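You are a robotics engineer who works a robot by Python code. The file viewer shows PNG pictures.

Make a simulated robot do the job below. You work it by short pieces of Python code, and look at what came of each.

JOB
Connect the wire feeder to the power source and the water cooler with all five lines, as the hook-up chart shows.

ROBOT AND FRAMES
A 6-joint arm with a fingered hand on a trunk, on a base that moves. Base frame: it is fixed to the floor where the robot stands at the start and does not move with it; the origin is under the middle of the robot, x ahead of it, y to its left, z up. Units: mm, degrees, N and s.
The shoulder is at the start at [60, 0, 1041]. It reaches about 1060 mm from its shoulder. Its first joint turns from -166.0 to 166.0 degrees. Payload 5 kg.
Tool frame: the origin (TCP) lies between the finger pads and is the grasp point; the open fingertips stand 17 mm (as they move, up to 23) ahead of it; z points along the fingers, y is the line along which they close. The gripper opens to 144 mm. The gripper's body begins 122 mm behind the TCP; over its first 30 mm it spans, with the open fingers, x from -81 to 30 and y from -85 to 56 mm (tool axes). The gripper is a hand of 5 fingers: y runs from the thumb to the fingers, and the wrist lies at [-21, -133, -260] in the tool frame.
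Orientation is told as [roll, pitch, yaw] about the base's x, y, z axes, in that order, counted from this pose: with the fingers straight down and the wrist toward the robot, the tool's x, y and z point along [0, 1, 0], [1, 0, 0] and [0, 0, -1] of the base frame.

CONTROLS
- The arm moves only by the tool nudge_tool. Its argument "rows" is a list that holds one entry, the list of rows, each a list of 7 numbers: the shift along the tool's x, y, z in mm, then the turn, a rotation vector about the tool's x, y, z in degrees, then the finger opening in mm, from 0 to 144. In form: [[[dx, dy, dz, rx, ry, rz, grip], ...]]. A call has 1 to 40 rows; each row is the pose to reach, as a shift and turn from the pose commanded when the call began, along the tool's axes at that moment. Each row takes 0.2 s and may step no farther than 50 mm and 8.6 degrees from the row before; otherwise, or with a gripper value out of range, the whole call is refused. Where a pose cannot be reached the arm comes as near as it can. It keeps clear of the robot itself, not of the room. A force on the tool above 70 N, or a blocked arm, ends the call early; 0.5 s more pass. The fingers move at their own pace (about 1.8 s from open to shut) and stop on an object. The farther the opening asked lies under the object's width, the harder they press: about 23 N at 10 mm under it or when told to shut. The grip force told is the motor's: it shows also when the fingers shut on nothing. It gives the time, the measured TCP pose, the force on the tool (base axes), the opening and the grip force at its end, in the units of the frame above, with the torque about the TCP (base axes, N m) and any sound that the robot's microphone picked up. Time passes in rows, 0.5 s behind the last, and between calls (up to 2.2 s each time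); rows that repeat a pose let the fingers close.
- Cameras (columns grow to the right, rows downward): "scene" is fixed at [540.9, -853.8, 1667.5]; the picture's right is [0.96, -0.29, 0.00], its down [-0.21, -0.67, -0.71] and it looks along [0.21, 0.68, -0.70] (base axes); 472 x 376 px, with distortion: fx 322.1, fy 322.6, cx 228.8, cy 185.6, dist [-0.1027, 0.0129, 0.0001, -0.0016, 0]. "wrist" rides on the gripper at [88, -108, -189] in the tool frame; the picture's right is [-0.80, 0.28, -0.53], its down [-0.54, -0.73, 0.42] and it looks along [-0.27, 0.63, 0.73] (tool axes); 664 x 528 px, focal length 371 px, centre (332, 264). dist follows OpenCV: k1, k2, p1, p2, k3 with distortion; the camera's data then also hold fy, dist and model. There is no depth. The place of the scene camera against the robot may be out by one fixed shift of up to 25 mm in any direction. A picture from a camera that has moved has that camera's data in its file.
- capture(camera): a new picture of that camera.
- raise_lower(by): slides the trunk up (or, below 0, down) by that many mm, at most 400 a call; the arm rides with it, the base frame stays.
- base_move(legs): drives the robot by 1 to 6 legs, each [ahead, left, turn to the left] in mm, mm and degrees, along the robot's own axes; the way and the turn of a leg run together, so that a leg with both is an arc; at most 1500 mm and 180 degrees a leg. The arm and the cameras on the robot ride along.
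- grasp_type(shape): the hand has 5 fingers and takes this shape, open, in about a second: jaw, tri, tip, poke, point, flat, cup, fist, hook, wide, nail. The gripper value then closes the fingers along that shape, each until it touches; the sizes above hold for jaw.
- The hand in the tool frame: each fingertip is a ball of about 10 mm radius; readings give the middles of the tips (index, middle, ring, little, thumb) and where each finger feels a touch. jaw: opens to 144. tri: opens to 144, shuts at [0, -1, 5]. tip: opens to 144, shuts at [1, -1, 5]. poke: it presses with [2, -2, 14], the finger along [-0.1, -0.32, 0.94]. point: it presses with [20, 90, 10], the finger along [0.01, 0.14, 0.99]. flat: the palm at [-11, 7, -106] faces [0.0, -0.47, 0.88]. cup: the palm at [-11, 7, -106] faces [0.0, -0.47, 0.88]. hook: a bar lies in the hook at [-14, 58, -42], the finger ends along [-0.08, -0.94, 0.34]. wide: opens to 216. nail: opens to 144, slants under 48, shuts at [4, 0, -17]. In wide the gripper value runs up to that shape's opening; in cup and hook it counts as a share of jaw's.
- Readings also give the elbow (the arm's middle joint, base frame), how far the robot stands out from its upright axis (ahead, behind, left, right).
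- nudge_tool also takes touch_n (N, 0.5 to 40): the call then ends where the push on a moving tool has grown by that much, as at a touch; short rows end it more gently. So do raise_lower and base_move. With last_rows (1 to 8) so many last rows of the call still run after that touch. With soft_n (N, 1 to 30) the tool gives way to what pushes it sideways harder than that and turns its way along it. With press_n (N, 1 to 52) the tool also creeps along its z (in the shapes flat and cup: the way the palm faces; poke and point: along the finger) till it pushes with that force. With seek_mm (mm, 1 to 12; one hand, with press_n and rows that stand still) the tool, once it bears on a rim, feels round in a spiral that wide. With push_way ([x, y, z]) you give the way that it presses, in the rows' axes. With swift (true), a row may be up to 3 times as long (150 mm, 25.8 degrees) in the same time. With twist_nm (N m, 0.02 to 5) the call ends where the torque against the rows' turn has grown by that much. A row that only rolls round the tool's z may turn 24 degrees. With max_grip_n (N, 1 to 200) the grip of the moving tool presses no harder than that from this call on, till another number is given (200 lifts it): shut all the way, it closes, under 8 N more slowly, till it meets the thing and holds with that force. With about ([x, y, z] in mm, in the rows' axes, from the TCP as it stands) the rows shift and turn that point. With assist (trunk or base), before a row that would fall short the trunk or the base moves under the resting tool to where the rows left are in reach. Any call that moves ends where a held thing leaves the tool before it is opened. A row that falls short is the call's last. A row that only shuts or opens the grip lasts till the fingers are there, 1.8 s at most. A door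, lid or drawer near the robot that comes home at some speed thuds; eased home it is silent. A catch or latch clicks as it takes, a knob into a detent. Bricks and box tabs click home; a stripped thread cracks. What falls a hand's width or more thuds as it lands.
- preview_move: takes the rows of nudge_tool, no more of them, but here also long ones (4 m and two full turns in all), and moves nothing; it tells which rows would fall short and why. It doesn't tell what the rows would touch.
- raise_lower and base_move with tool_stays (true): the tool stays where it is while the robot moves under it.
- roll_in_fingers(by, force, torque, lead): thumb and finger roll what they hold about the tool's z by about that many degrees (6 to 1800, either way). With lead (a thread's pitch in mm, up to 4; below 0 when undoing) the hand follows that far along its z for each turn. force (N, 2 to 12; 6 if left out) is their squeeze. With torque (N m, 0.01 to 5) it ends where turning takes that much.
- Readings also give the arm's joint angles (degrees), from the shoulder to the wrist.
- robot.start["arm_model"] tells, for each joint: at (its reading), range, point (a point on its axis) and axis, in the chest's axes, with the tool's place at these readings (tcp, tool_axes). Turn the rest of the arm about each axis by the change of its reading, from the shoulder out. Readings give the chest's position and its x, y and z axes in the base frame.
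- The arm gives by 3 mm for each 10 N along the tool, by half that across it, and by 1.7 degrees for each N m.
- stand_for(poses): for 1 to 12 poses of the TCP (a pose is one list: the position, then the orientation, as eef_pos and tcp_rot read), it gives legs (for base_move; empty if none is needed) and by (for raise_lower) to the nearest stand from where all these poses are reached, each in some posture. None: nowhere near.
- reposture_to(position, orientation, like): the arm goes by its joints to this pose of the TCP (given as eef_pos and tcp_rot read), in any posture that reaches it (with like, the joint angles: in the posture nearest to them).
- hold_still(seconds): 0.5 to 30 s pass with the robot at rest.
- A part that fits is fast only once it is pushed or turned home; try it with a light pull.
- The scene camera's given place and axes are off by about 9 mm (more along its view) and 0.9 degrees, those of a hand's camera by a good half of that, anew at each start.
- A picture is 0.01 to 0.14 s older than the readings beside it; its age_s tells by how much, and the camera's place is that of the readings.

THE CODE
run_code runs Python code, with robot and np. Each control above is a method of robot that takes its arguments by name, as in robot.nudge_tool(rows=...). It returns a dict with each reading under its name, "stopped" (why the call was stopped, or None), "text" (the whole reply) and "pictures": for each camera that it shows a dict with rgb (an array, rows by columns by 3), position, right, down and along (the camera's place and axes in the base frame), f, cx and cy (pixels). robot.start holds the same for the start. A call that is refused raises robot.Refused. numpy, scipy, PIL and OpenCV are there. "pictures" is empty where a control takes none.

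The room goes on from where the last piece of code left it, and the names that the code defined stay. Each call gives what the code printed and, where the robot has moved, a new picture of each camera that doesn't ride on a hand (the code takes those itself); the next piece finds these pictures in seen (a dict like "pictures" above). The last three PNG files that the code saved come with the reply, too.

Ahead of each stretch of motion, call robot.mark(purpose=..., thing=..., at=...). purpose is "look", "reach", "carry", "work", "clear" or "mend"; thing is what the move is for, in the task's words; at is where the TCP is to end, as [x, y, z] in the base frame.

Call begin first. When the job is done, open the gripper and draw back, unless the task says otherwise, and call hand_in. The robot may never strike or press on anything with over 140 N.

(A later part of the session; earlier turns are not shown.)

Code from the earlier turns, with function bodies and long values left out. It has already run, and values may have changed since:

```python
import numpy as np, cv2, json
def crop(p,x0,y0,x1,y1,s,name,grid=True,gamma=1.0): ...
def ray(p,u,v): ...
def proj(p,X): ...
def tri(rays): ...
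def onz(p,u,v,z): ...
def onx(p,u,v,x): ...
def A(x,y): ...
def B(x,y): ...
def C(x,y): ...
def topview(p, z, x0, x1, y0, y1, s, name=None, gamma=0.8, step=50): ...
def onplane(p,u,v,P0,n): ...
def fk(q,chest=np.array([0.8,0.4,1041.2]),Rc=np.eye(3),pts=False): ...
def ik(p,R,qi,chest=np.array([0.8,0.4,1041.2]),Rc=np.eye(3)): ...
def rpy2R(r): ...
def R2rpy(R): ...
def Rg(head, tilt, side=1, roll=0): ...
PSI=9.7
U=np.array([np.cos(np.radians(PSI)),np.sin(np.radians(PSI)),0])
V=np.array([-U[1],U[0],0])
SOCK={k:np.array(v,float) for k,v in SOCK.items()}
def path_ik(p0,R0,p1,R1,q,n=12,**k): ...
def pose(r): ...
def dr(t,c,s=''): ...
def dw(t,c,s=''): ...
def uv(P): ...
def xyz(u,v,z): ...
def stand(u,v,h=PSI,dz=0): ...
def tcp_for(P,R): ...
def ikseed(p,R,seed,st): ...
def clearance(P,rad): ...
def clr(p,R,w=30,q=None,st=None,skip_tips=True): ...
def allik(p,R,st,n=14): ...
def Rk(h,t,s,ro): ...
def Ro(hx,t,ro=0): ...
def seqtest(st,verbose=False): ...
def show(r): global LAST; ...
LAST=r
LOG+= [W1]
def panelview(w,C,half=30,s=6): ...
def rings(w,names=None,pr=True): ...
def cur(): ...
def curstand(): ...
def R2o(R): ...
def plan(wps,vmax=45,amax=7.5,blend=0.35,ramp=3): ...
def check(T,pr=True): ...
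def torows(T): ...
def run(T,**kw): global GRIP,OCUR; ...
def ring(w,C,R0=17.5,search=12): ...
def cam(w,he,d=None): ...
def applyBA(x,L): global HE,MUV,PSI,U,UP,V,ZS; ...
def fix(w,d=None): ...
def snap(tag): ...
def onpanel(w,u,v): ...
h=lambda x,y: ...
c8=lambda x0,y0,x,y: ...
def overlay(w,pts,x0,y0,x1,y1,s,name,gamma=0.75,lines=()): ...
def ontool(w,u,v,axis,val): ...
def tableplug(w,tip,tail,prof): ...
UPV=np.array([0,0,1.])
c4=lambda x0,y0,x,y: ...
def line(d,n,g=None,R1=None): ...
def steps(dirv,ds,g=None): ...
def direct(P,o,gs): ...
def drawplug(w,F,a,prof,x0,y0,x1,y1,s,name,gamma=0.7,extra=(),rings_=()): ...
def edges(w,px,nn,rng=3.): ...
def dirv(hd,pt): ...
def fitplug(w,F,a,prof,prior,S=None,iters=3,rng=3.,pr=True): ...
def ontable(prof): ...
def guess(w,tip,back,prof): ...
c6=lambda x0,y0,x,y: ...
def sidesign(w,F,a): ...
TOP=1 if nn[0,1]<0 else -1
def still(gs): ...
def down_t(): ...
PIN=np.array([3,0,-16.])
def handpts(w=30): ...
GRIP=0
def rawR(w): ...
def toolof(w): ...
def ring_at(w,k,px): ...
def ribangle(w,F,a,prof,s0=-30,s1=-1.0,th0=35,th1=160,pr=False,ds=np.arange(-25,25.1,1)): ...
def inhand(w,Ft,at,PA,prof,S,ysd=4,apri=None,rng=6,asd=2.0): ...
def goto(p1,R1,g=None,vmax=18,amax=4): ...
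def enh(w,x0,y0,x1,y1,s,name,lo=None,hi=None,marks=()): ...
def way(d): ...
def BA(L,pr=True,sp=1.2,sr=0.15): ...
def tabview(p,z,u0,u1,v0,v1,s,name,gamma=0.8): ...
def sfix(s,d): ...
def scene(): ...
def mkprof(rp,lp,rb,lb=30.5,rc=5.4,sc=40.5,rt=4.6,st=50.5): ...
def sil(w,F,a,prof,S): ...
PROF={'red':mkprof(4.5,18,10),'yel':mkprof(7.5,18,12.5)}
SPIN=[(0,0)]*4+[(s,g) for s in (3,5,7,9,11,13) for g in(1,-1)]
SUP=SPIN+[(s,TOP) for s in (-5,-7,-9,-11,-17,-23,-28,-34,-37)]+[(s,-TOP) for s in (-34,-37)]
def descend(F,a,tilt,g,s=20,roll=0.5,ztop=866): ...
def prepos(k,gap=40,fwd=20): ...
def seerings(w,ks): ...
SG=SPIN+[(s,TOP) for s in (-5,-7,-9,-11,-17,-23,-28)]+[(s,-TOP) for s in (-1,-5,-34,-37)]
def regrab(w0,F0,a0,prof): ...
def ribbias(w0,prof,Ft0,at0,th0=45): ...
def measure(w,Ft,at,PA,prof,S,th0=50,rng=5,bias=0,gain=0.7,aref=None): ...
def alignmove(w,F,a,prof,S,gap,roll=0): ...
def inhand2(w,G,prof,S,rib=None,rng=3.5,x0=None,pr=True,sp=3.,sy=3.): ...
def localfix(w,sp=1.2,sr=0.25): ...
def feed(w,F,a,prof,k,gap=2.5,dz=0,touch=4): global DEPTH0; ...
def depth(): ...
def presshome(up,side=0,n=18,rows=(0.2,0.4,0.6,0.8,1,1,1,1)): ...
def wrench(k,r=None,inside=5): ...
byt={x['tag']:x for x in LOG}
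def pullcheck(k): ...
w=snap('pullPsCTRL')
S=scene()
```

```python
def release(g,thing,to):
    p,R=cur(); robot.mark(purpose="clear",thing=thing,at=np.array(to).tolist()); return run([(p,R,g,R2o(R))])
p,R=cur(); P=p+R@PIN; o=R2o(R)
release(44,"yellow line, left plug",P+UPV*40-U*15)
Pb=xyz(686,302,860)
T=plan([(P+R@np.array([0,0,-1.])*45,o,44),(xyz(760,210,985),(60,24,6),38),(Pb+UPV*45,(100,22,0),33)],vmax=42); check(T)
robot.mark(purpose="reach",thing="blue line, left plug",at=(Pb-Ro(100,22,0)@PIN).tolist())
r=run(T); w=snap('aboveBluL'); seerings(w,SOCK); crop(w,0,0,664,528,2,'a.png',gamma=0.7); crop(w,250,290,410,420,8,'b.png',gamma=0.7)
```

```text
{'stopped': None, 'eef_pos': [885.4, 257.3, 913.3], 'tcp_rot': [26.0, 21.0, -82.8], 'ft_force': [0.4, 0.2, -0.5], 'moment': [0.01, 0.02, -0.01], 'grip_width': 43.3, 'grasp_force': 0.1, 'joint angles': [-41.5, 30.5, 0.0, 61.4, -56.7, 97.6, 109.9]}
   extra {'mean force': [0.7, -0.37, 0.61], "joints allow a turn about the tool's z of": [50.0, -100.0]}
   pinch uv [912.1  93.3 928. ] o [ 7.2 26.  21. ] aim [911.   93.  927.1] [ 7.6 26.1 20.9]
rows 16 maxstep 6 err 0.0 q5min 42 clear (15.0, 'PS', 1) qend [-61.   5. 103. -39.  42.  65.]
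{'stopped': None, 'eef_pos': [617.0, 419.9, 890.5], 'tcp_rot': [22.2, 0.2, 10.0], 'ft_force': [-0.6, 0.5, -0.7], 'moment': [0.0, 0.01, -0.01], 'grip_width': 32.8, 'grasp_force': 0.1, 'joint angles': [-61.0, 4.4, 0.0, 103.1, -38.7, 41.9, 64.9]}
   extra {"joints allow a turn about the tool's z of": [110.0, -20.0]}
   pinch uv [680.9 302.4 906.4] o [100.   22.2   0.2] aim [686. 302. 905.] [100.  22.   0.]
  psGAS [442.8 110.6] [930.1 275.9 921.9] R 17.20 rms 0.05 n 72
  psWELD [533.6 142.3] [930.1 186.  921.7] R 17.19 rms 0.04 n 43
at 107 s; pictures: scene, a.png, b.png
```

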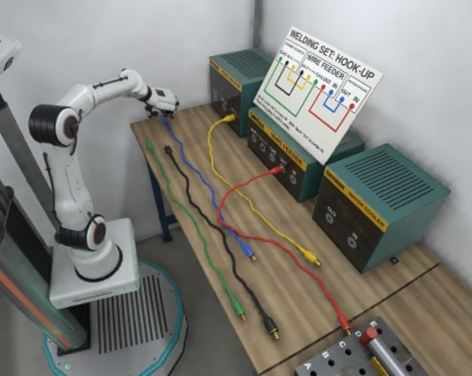

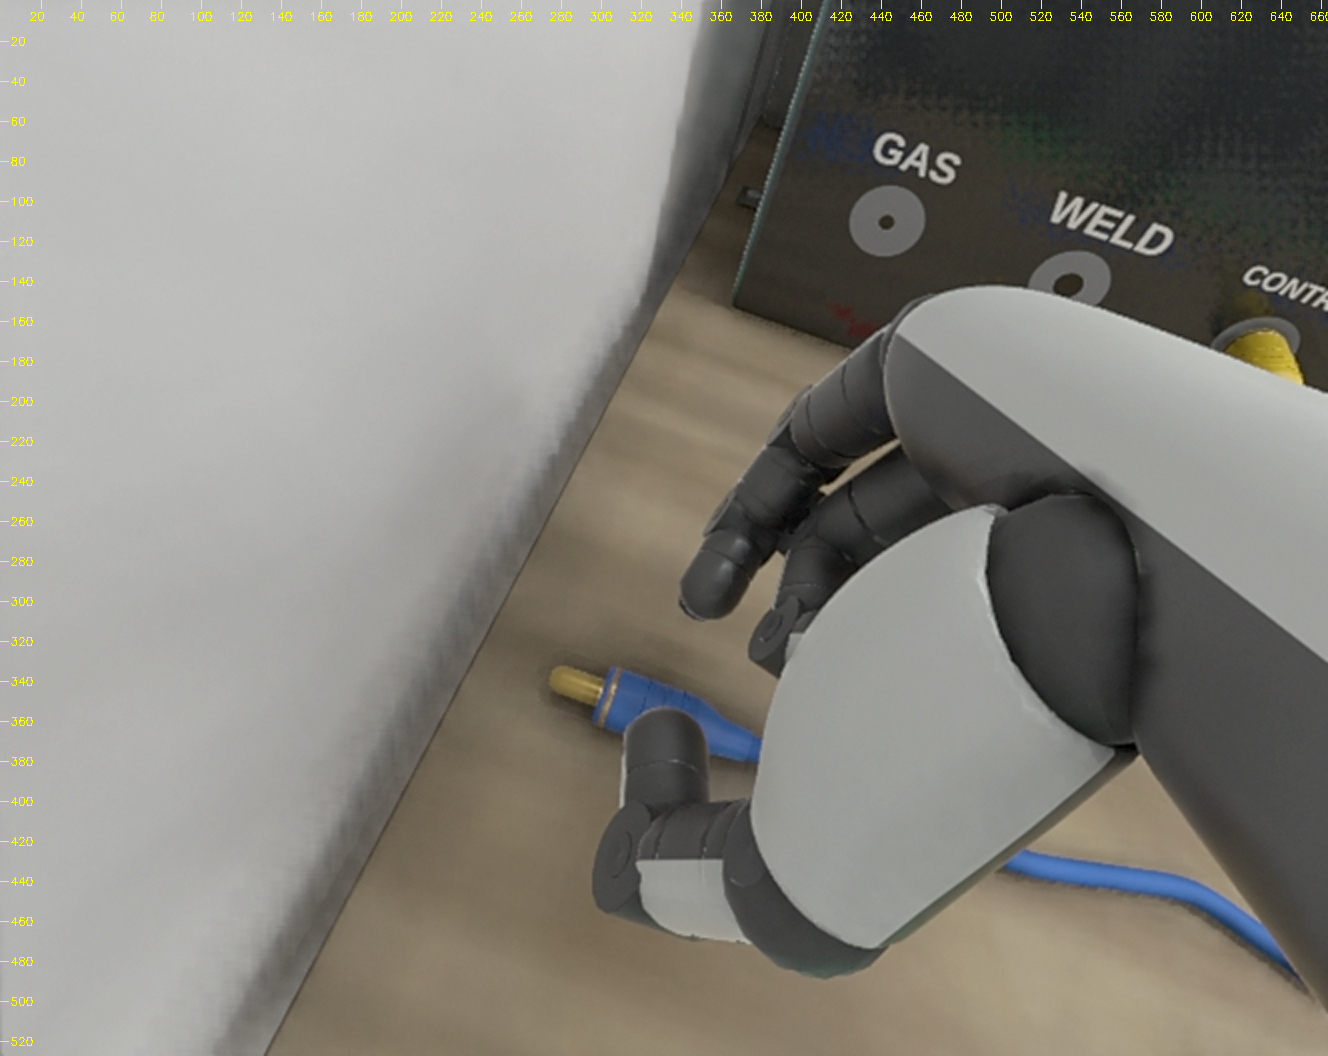

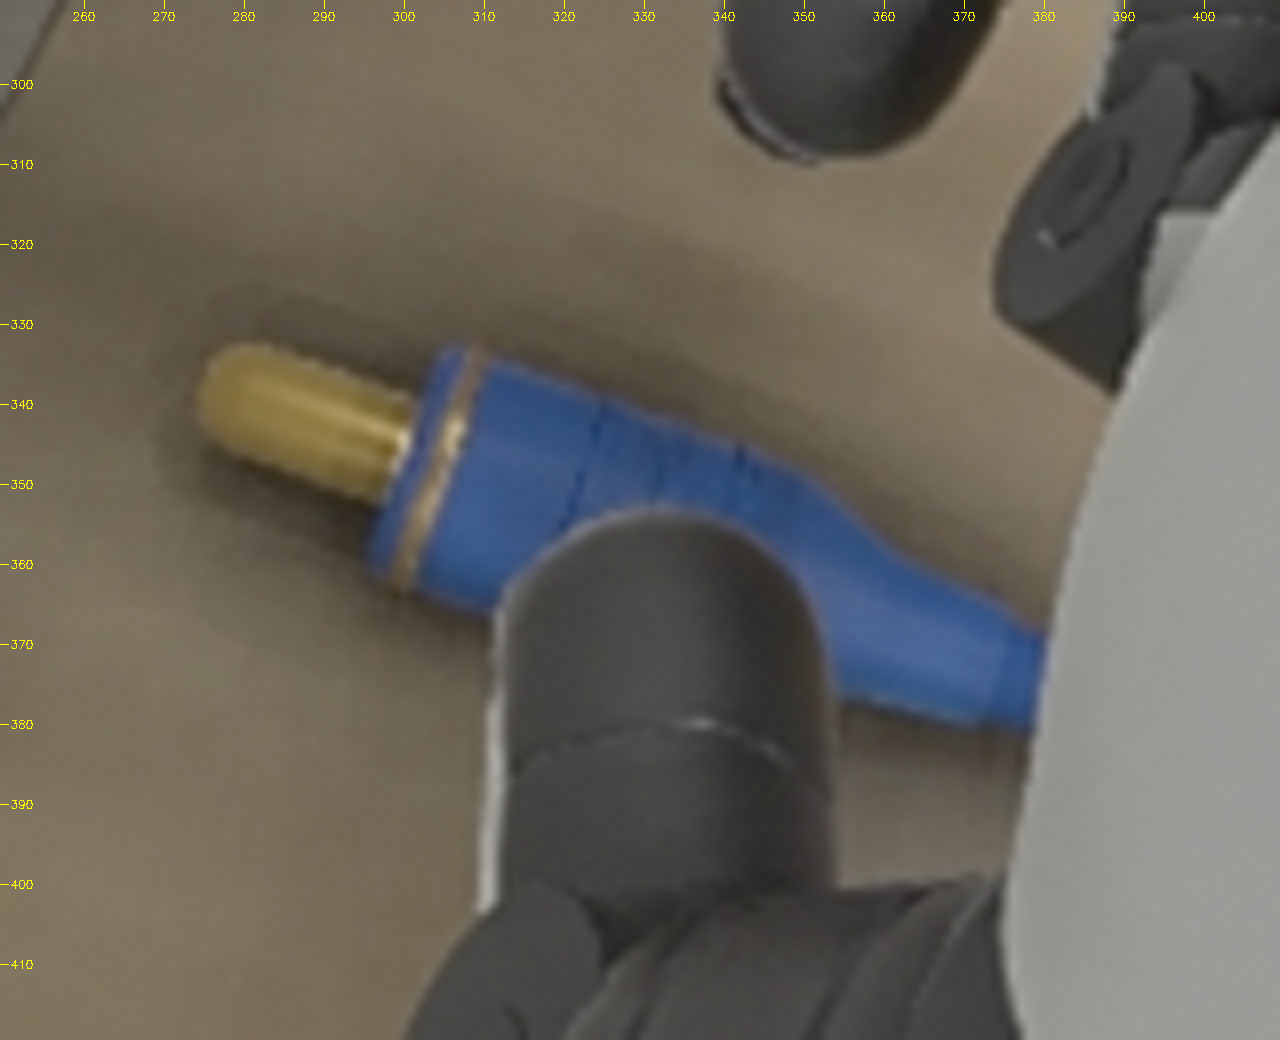

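```python
PROF['blu']=PROF['red']=mkprof(4.5,18,9.9,rc=5.8,rt=4.8)
def findplug(w,tip,back,prof,S=None):
    F,a=guess(w,tip,back,prof); return fitplug(w,F,a,prof,ontable(prof),S=S or SUP)
F,a=findplug(w,c8(250,290,196,398),c8(250,290,990,665),PROF['blu'],SPIN+[(s,TOP) for s in (-5,-7,-9,-11,-17,-23,-28,-34,-37,-44,-48)]+[(s,-TOP) for s in (-2,-5,-8,-44,-48)])
r=descend(F,a,22,32,s=20)
def grasp(F,a,prof,tag,lift=0.0,press=4):
    global w,GRIP
    if lift>0: r=run(steps(UPV,[lift],g=2*prof[5,1]+10)+steps(UPV,[lift,lift],g=0),max_grip_n=10)
    else:
        r=robot.nudge_tool(rows=still([0,0,0]),press_n=press,push_way=down_t(),max_grip_n=10); GRIP=0; show(r)
    print(r['fingertips']); w=snap('grip'+tag)
    F,a=fitplug(w,F,a,prof,ontable(prof),S=SG,rng=4.5); p,R=toolof(w); Ft,at=R.T@(F-p),R.T@a; PA=Ft+at*((PIN-Ft)@at); print('tool F',Ft,'PA',PA,np.round(at,3).tolist(),'pinch at s',round((PA-Ft)@at,1))
    drawplug(w,F,a,prof,265,280,405,380,9,'a.png'); return (Ft,at,PA)
def liftcheck(G,prof,tag):
    global w
    r=run(steps(UPV,[3,9,17]),max_grip_n=200); w=snap('lift'+tag); F,a,xh=inhand2(w,G,prof,SG); drawplug(w,F,a,prof,265,280,405,380,9,'b.png')
G=grasp(F,a,PROF['blu'],'BluL')
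robot.mark(purpose="carry",thing="blue line, left plug to wire feeder IN",at=(SOCK['fIN']-20*U).tolist())
liftcheck(G,PROF['blu'],'BluL')
```

```text
fit front [684.1 323.  859.9] head 100.5 pitch -0.0 n 32 med res px 0.12
rows 5 maxstep 2 err 0.0 q5min 36 clear (13.0, 'table', 1) qend [-60.   7. 106. -39.  36.  69.]
{'stopped': None, 'eef_pos': [621.0, 421.8, 850.1], 'tcp_rot': [22.1, 0.1, 10.6], 'ft_force': [-0.2, -0.3, 0.0], 'moment': [0.0, 0.0, -0.03], 'grip_width': 32.7, 'grasp_force': 0.0, 'joint angles': [-60.5, 6.7, 0.0, 106.3, -40.0, 35.8, 69.7]}
   extra {"joints allow a turn about the tool's z of": [130.0, -20.0]}
   pinch uv [685.2 303.6 866.1] o [100.6  22.1   0.1] aim [683.9 303.5 866. ] [100.5  22.    0.5]
{'stopped': "stopped in row 5: the force on the tool changed by as much as was asked; the commanded pose now lies on the row's line, as far along as the tool got", 'eef_pos': [620.6, 420.3, 845.4], 'tcp_rot': [22.1, 0.2, 10.6], 'ft_force': [-0.2, -0.3, 0.6], 'moment': [0.0, 0.01, 0.0], 'grip_width': 32.7, 'grasp_force': 0.0, 'joint angles': [-60.4, 6.8, 0.0, 106.8, -40.3, 35.2, 70.3]}
   extra {'touch': [[-4.2, 20.4, -6.9], None, None, None, [-3.1, -18.4, -6.9]], "joints allow a turn about the tool's z of": [190.0, -20.0], 'stopped in row 5': "the force on the tool changed by as much as was asked; the commanded pose now lies on the row's line, as far along as the tool got"}
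   pinch uv [684.6 302.2 861.4] o [100.6  22.1   0.2] aim [685.2 303.6 853.5] [100.6  22.1   0.1]
{'stopped': None, 'eef_pos': [621.0, 419.5, 843.1], 'tcp_rot': [22.1, 0.2, 10.6], 'ft_force': [-1.2, -0.3, 4.0], 'moment': [-0.02, 0.06, -0.02], 'grip_width': 15.7, 'grasp_force': 10.1, 'joint angles': [-60.4, 6.9, 0.0, 106.9, -40.4, 35.0, 70.6]}
   extra {'mean force': [-0.39, -0.4, 3.11], 'touch': [[4.3, 7.4, -16.8], None, None, None, [1.9, -13.3, -14.4]], "joints allow a turn about the tool's z of": [190.0, -20.0]}
[[4.4, 15.4, -15.5], [-12.1, -6.0, -73.2], [-35.2, -9.8, -83.9], [-51.3, -11.1, -93.1], [4.1, -20.2, -19.4]]
fit front [680.7 324.6 859.9] head 101.0 pitch -0.0 n 27 med res px 0.11
tool F [22.6 -2.8 -8.3] PA [  3.1  -2.6 -16.3] [0.926, -0.007, 0.377] pinch at s -21.1
{'stopped': None, 'eef_pos': [619.8, 419.7, 859.1], 'tcp_rot': [22.0, 0.2, 10.6], 'ft_force': [0.1, -0.9, 0.1], 'moment': [0.06, -0.02, -0.01], 'grip_width': 12.2, 'grasp_force': 10.1, 'joint angles': [-60.6, 6.2, 0.0, 105.4, -39.3, 37.4, 67.9]}
   extra {'touch': [[4.1, 7.7, -16.0], None, None, None, [3.3, -11.1, -17.0]], "joints allow a turn about the tool's z of": [120.0, -20.0]}
   pinch uv [683.7 301.8 875.1] o [100.6  22.    0.2] aim [684.8 301.4 876.1] [100.6  22.1   0.2]
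in hand: axial,lat,out,yaw,pitch [ 0.1 -0.1  1.1  0.1 -0.2] | head 100.8 pitch -0.4 res 0.21
at 113 s; pictures: scene, a.png, b.png
```

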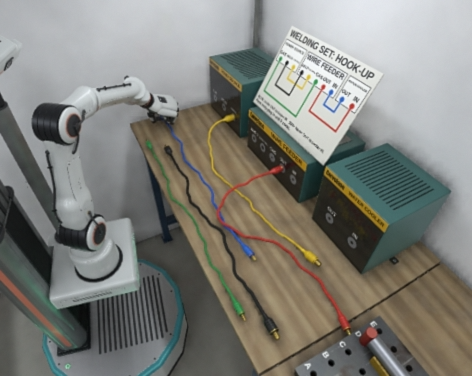

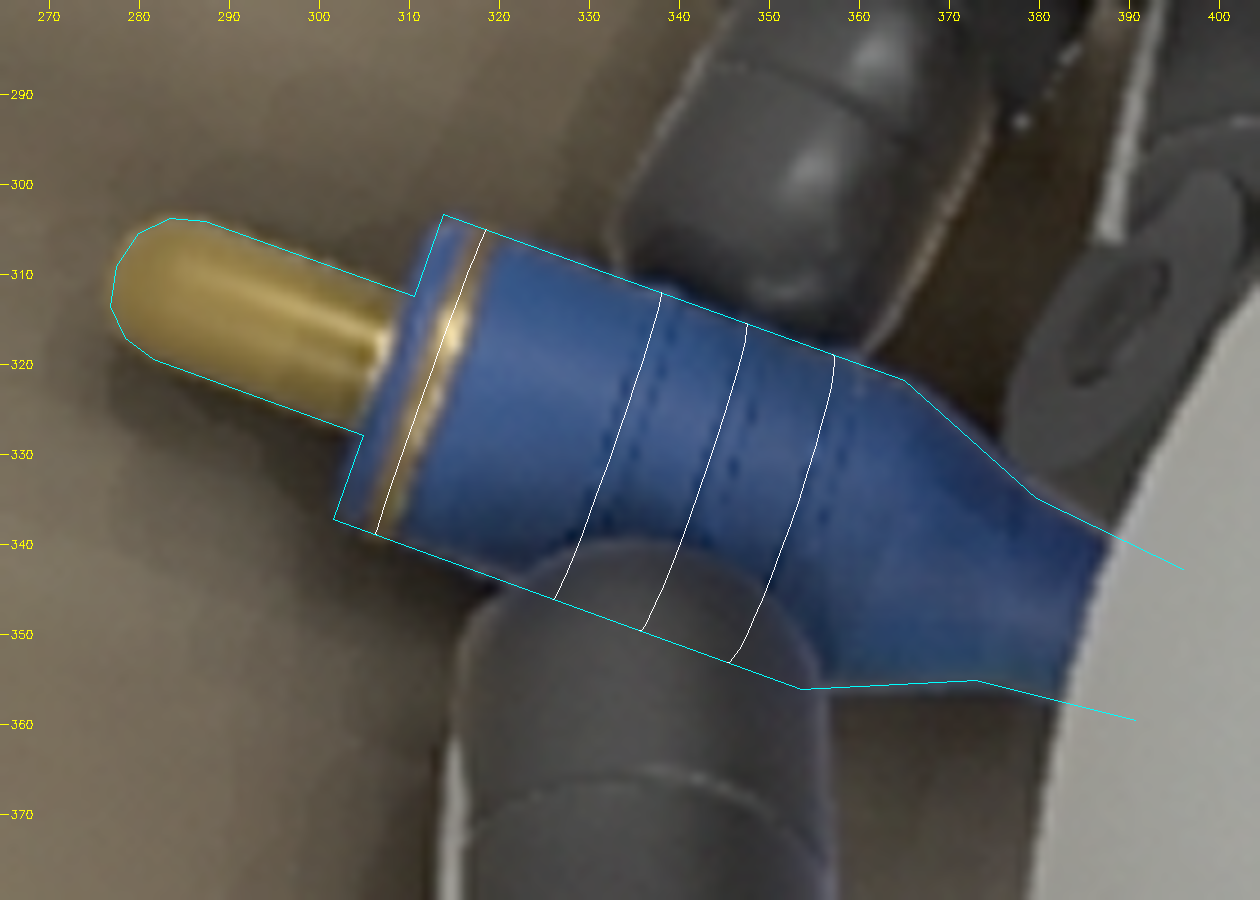

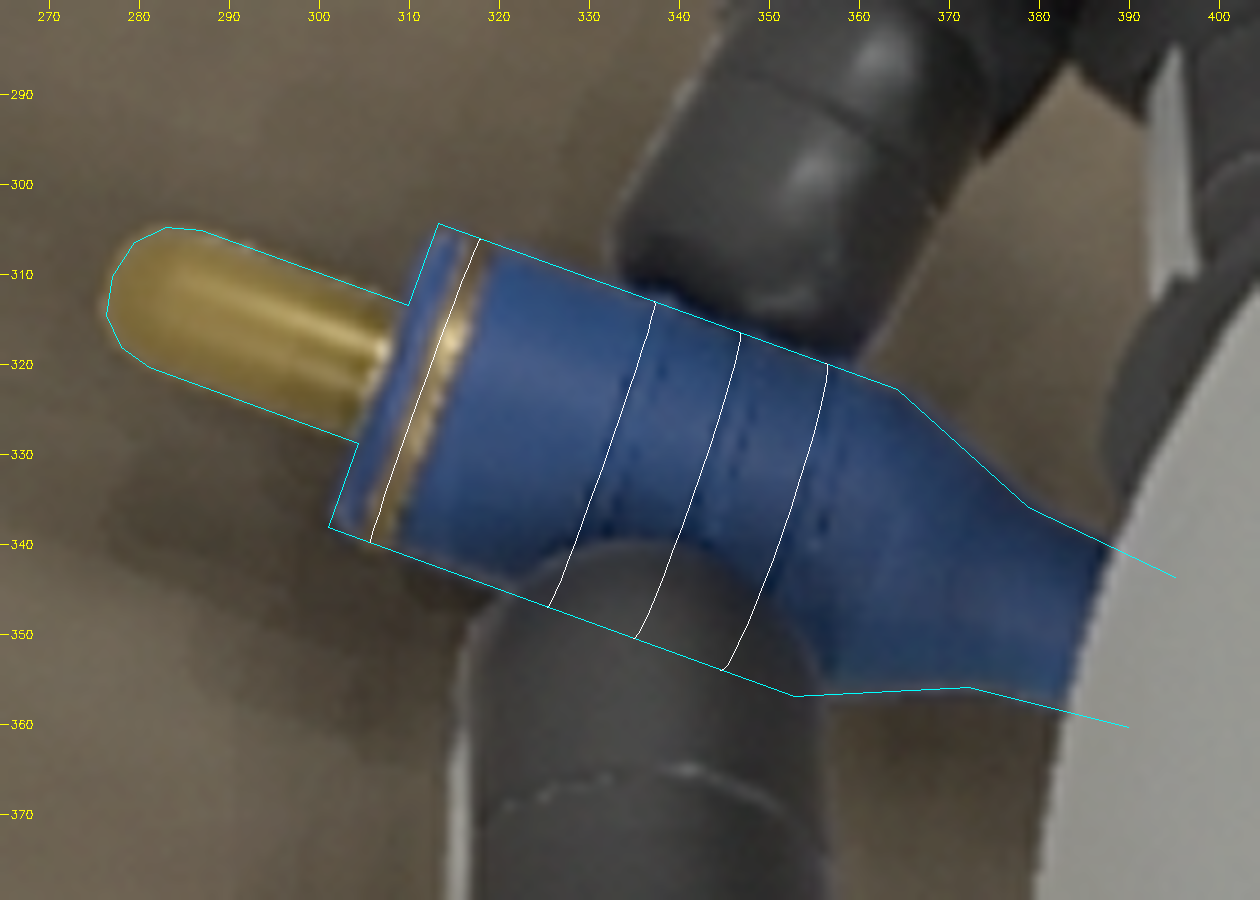

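```python
T=plan([(xyz(720,270,960),(75,22,0),0),(xyz(810,130,1020),(30,22,4),0),(xyz(825,-80,1025),(8,22,10),0)],vmax=38,amax=7); check(T)
r=run(T); w=snap('midBluL'); F,a,xh=inhand2(w,G,PROF['blu'],SG,rng=5); S=scene(); crop(S,130,90,400,376,4,'a.png',gamma=0.8); crop(w,0,0,664,528,2,'b.png',gamma=0.7)
```

```text
rows 18 maxstep 8 err 0.0 q5min 40 clear (12.0, 'wall', 20) qend [-33.   9.  78. -67. 106.  90.]
{'stopped': None, 'eef_pos': [830.5, 69.9, 1008.7], 'tcp_rot': [22.0, 9.9, -82.1], 'ft_force': [-0.5, 0.9, 0.2], 'moment': [0.02, 0.01, -0.08], 'grip_width': 13.1, 'grasp_force': 10.4, 'joint angles': [-33.0, 9.4, 0.0, 77.8, -67.0, 106.6, 90.0]}
   extra {'touch': [[3.7, 7.8, -16.2], None, None, None, [4.2, -11.4, -16.8]], "joints allow a turn about the tool's z of": [50.0, -80.0]}
   pinch uv [ 826.6  -78.8 1024.4] o [ 7.9 22.   9.9] aim [ 825.  -80. 1025.] [ 8. 22. 10.]
in hand: axial,lat,out,yaw,pitch [0.6 0.1 0.7 3.  1.1] | head 5.1 pitch 0.6 res 0.31
at 117 s; pictures: scene, a.png, b.png
```

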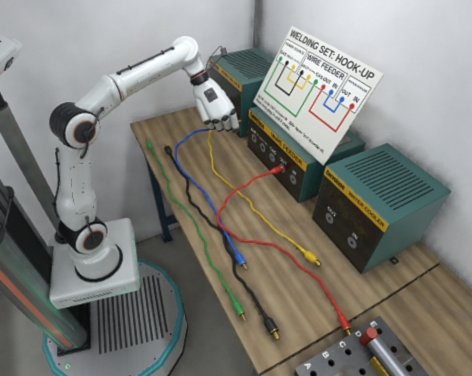

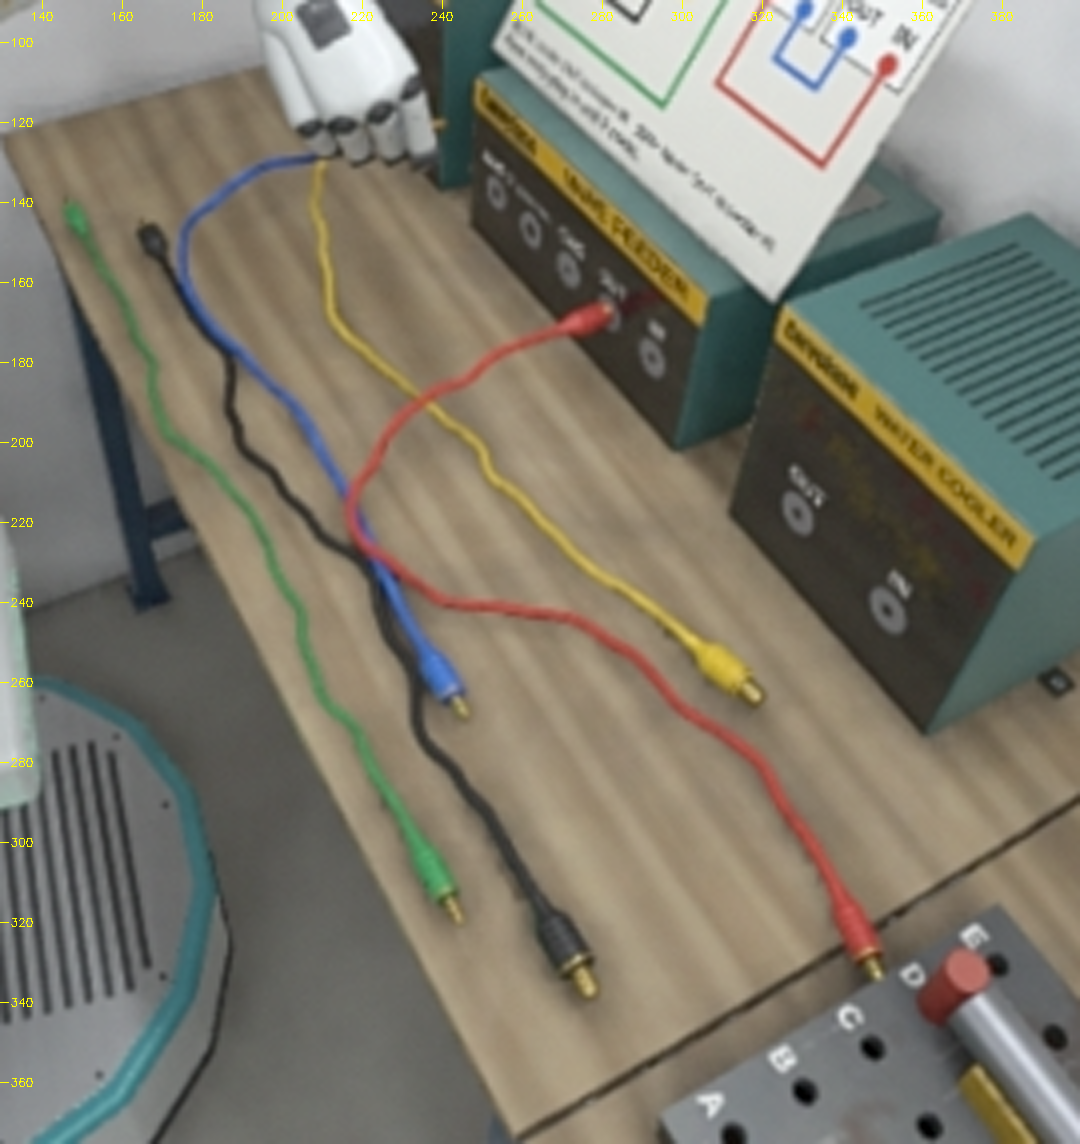

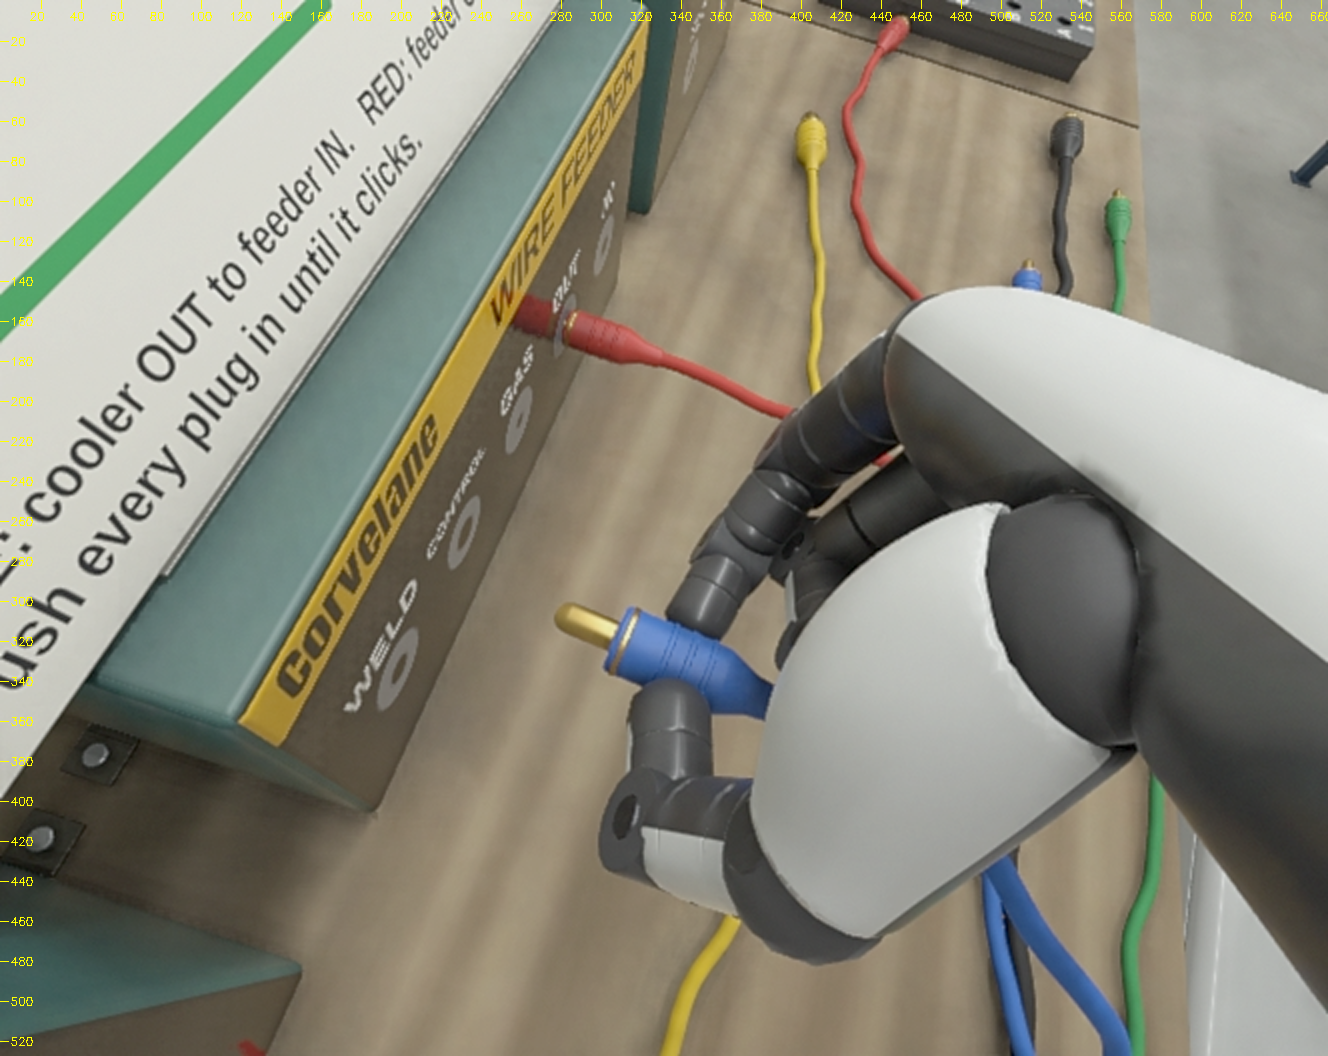

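```python
T=plan([(xyz(835,-290,1005),(10,22,18),0),(prepos('fIN',gap=36,fwd=21)+UPV*1,(PSI+3,21,20),0)],vmax=35,amax=7); check(T)
r=run(T); w=snap('preFIN'); seerings(w,['fGAS','fIN','fCTRL']); 
if w['rings']: localfix(w)
F,a,xh=inhand2(w,G,PROF['blu'],SG,rng=4,x0=xh); print(ribangle(w,F,a,PROF['blu'],th0=50)[:2])
byt={x['tag']:x for x in LOG}; print('bias',ribbias(byt['gripBluL'],PROF['blu'],G[0],G[1],50))
S=scene(); crop(S,130,90,400,376,4,'a.png',gamma=0.8); crop(w,0,0,664,528,2,'b.png',gamma=0.7); drawplug(w,F,a,PROF['blu'],190,250,400,380,6,'c.png',rings_=[SOCK['fIN']])
```

```text
rows 11 maxstep 5 err 0.0 q5min 70 clear (59.0, 'table', 8) qend [  3.   9.  90. -34.  70.  70.]
{'stopped': None, 'eef_pos': [902.2, -175.5, 909.2], 'tcp_rot': [21.1, 20.0, -77.0], 'ft_force': [-0.3, 1.0, -0.6], 'moment': [-0.01, 0.04, -0.03], 'grip_width': 12.3, 'grasp_force': 23.2, 'joint angles': [2.7, 8.9, 0.0, 90.4, -34.1, 70.3, 70.2]}
   extra {'touch': [[4.5, 7.5, -14.8], None, None, None, [3.0, -11.3, -16.6]], "joints allow a turn about the tool's z of": [80.0, -50.0]}
   pinch uv [ 855.  -336.   924.2] o [13.  21.1 20. ] aim [ 855.1 -335.8  923.3] [13.1 21.  20. ]
  fIN [225.1 280.9] [ 930.1 -334.9  914. ] R 17.69 rms 0.11 n 72
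picture pose fix [1.52, -0.86, 1.75, -0.19, -0.16, -0.13] cost 5.9
in hand: axial,lat,out,yaw,pitch [0.8 0.  0.9 5.3 2.6] | head 7.6 pitch -0.0 res 0.42
(3.0, np.float64(0.47))
bias (3.0, np.float64(0.54))
at 121 s; pictures: scene, a.png, b.png, c.png
```

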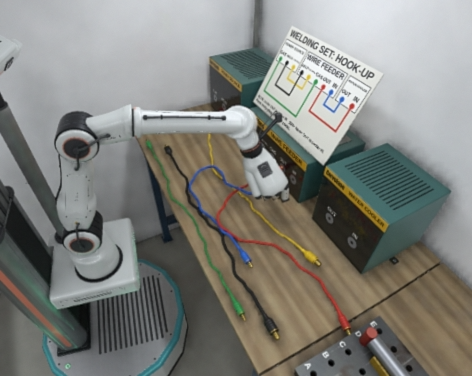

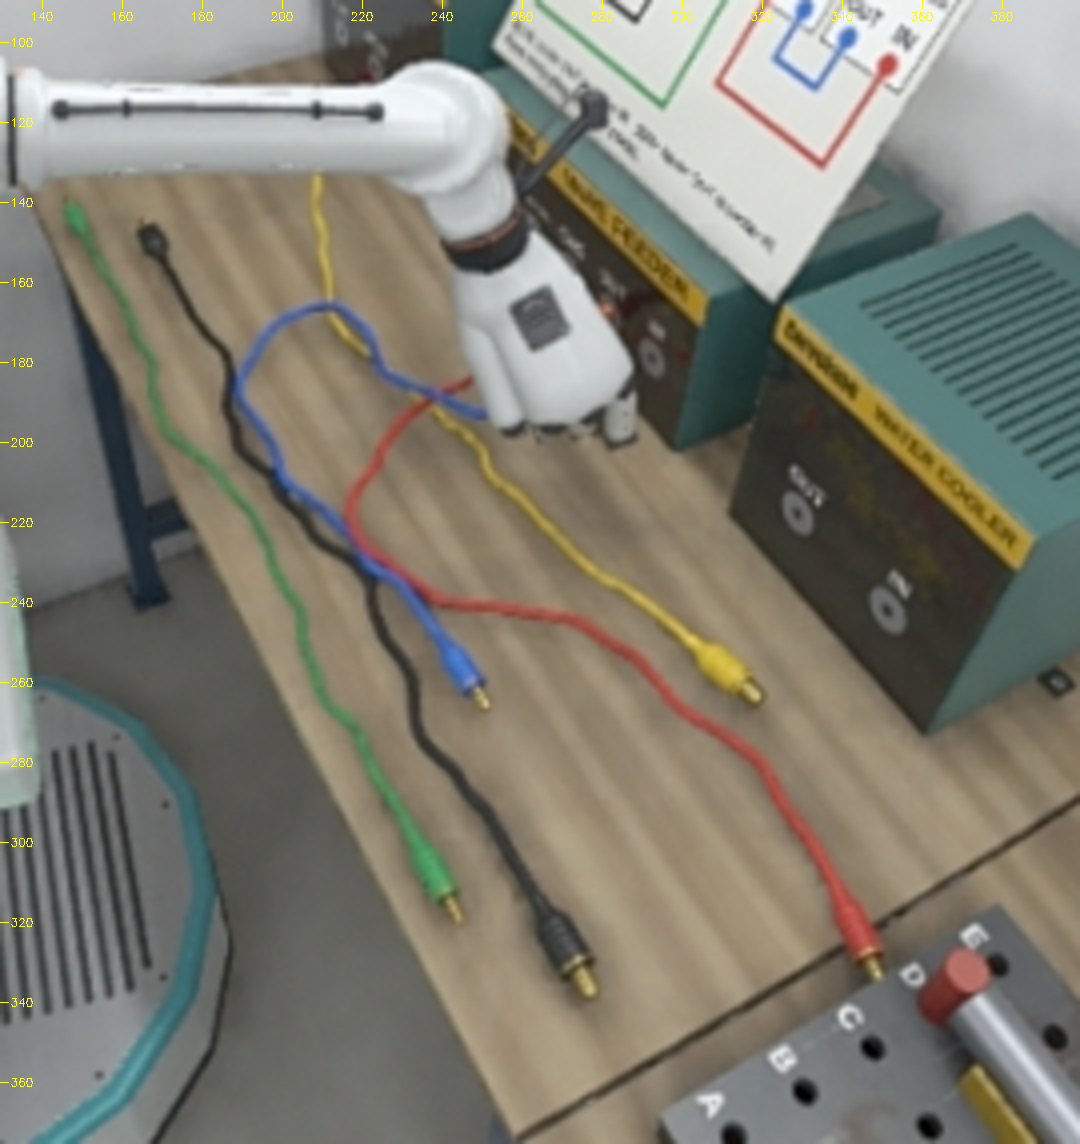

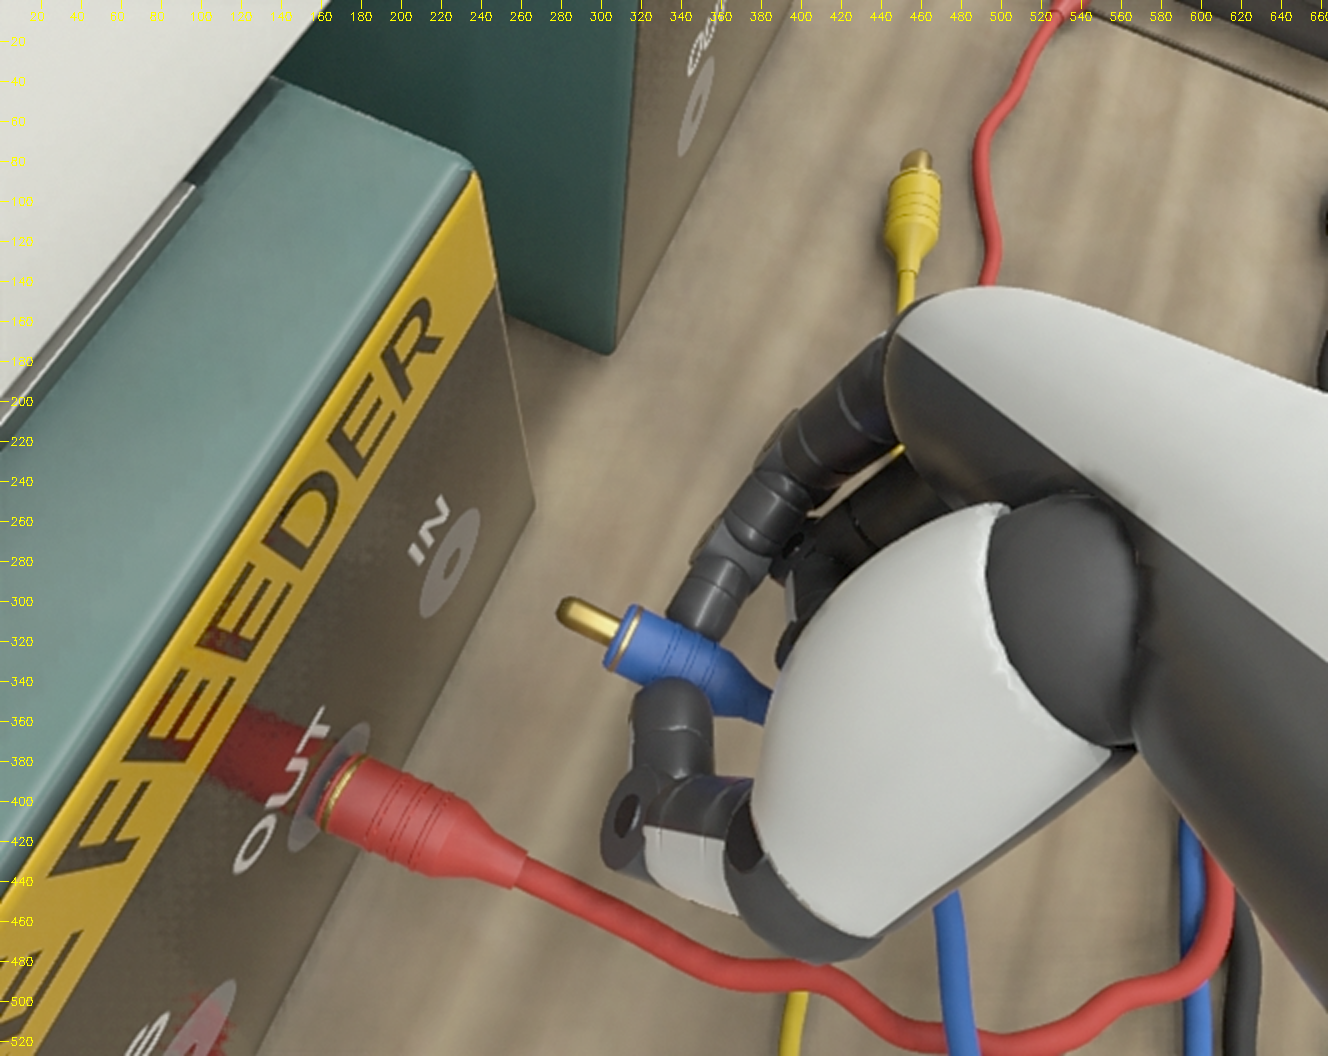

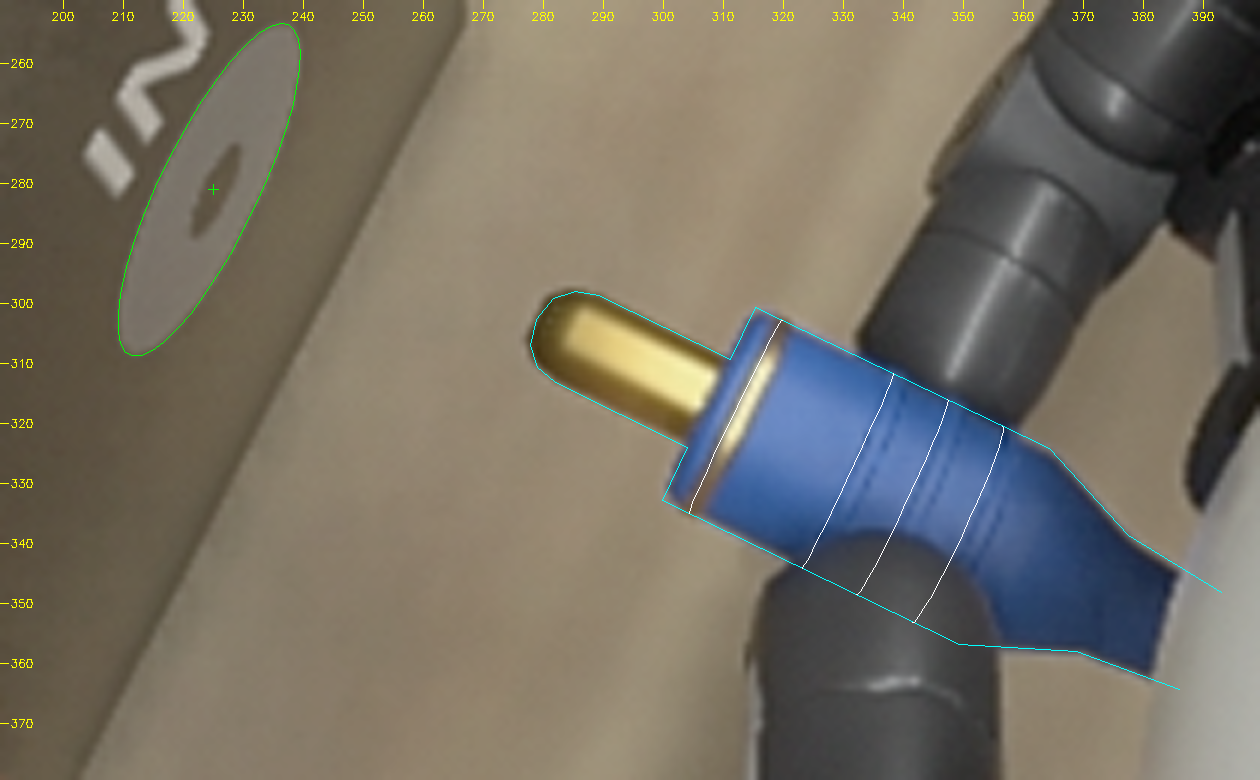

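```python
def closein(k,prof,gap=8,roll=0,S=None):
    global w,F,a,xh
    p1,R1=alignmove(w,F,a,prof,SOCK[k],gap,roll=roll); T=goto(p1,R1,amax=3); check(T); print('final clearance',clr(p1+U*(gap+22),R1,20))
    run(T); w=snap('at'+k); C=SOCK[k]; w['rings']={}
    best=None
    for du in (-3,-1.5,0,1.5,3):
        x=ring(w,C+U*du,R0=17.2,search=3)
        if x and abs(x['R']-17.2)<0.9 and (best is None or x['n']>best['n']): best=x
    if best and best['n']>=36: w['rings'][k]=best; print(' ring',uv(best['C']),'R %.2f n %d'%(best['R'],best['n'])); localfix(w)
    F,a,xh=inhand2(w,G,prof,(S or SG)[4:],rng=2.5,x0=xh); print('tip rel socket',uv(F+a*prof[0,0]-C))
    drawplug(w,F,a,prof,230,260,400,380,8,'b.png',rings_=[C])
closein('fIN',PROF['blu'])
```

```text
tip now rel socket (u,v,z) [-34.   -0.1   4.1] turn 2.4
rows 3 maxstep 2 err 0.0 q5min 70 clear (38.0, 'feeder', 5) qend [  3.  13.  86. -33.  70.  67.]
final clearance (7.0, 'feeder', 5)
{'stopped': None, 'eef_pos': [927.9, -172.8, 905.3], 'tcp_rot': [20.7, 20.1, -74.8], 'ft_force': [-0.3, 0.1, -0.1], 'moment': [-0.02, -0.01, -0.05], 'grip_width': 12.3, 'grasp_force': 22.7, 'joint angles': [2.8, 13.3, 0.0, 85.4, -33.2, 70.7, 66.9]}
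   extra {'touch': [[4.1, 8.1, -15.0], None, None, None, [3.5, -10.8, -17.0]], "joints allow a turn about the tool's z of": [70.0, -40.0]}
   pinch uv [ 881.1 -337.9  920.4] o [15.2 20.7 20.1] aim [ 881.1 -337.4  920.1] [15.4 21.2 20. ]
 ring [ 930.1 -334.4  920.3] R 16.96 n 38
picture pose fix [0.43, -0.63, 1.99, -0.17, 0.05, -0.04] cost 4.6
in hand: axial,lat,out,yaw,pitch [-0.   0.1  1.1  6.   2.8] | head 9.5 pitch -0.5 res 0.57
tip rel socket [-9.2 -0.9 -1.1]
at 123 s; pictures: scene, b.png
```

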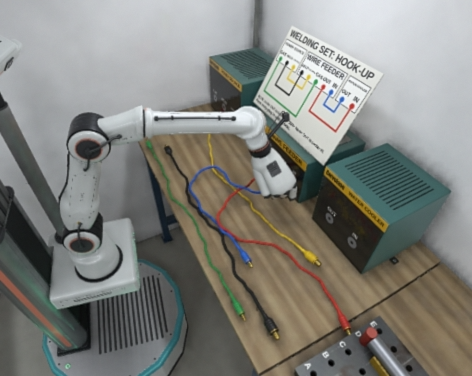

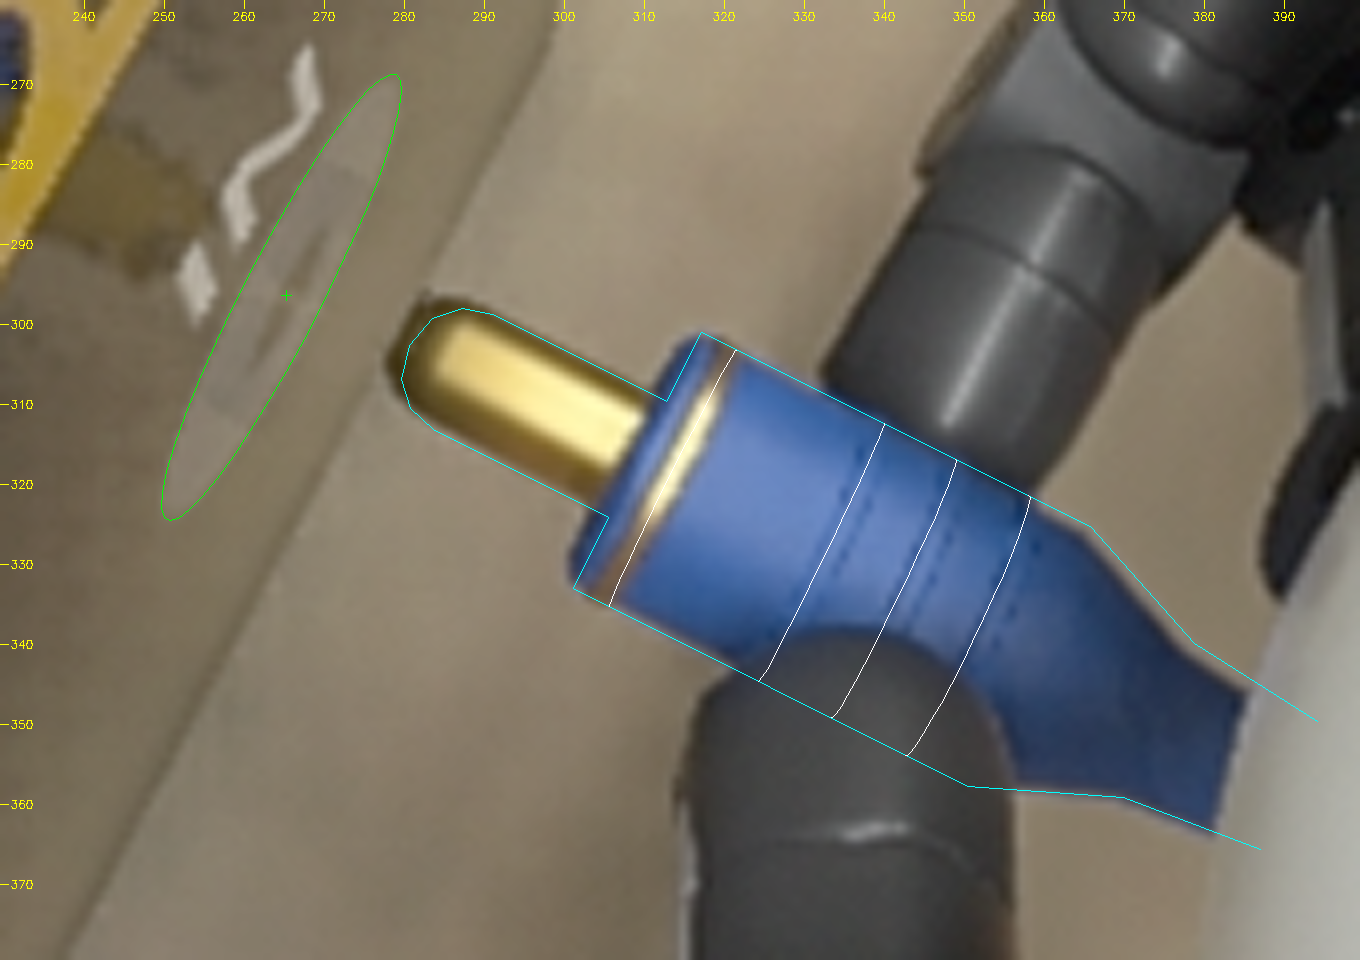

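```python
robot.mark(purpose="work",thing="blue line plug into feeder IN",at=(cur()[0]+U*27).tolist())
r=feed(w,F,a,PROF['blu'],'fIN'); wrench('fIN')
```

```text
tip now rel socket (u,v,z) [-9.2 -0.9 -1.1] turn 0.8
{'stopped': "stopped in row 8: the force on the tool changed by as much as was asked; the commanded pose now lies on the row's line, as far along as the tool got", 'eef_pos': [939.6, -168.9, 905.8], 'tcp_rot': [21.6, 20.0, -73.9], 'ft_force': [-1.2, 0.2, -0.4], 'moment': [-0.04, 0.01, -0.1], 'grip_width': 12.4, 'grasp_force': 22.9, 'joint angles': [2.8, 14.6, 0.0, 84.0, -32.4, 69.5, 66.9]}
   extra {'touch': [[4.2, 7.7, -15.2], None, None, None, [3.5, -10.5, -16.6]], "joints allow a turn about the tool's z of": [60.0, -40.0], 'stopped in row 8': "the force on the tool changed by as much as was asked; the commanded pose now lies on the row's line, as far along as the tool got"}
   pinch uv [ 893.2 -336.2  920.8] o [16.1 21.6 20. ] aim [ 908.8 -337.4  921. ] [15.9 21.3 20. ]
depth 2.8
F uvz [-1.1  0.4 -0.4] M about hole uvz (N mm) [ -33.   20. -110.]
at 126 s; pictures: scene
```

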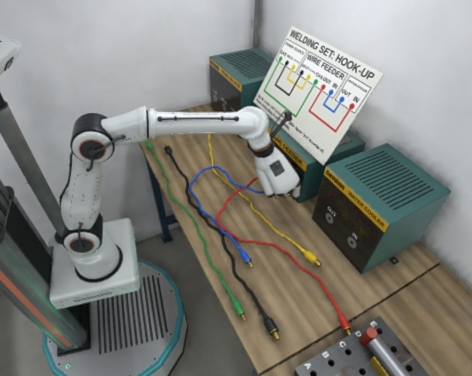

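```python
w=snap('blu_rim'); F,a,xh=inhand2(w,G,PROF['blu'],SG[12:],rng=2.5,x0=xh); print('tip rel',uv(F+a*18-SOCK['fIN']))
drawplug(w,F,a,PROF['blu'],230,260,400,380,8,'b.png',rings_=[SOCK['fIN']]); crop(w,230,260,400,380,8,'a.png',gamma=0.6)
```

```text
in hand: axial,lat,out,yaw,pitch [-0.1 -0.1  1.4  5.2  3. ] | head 10.8 pitch 0.8 res 0.56
tip rel [ 1.7  1.1 -2.1]
at 126 s; pictures: b.png, a.png
```

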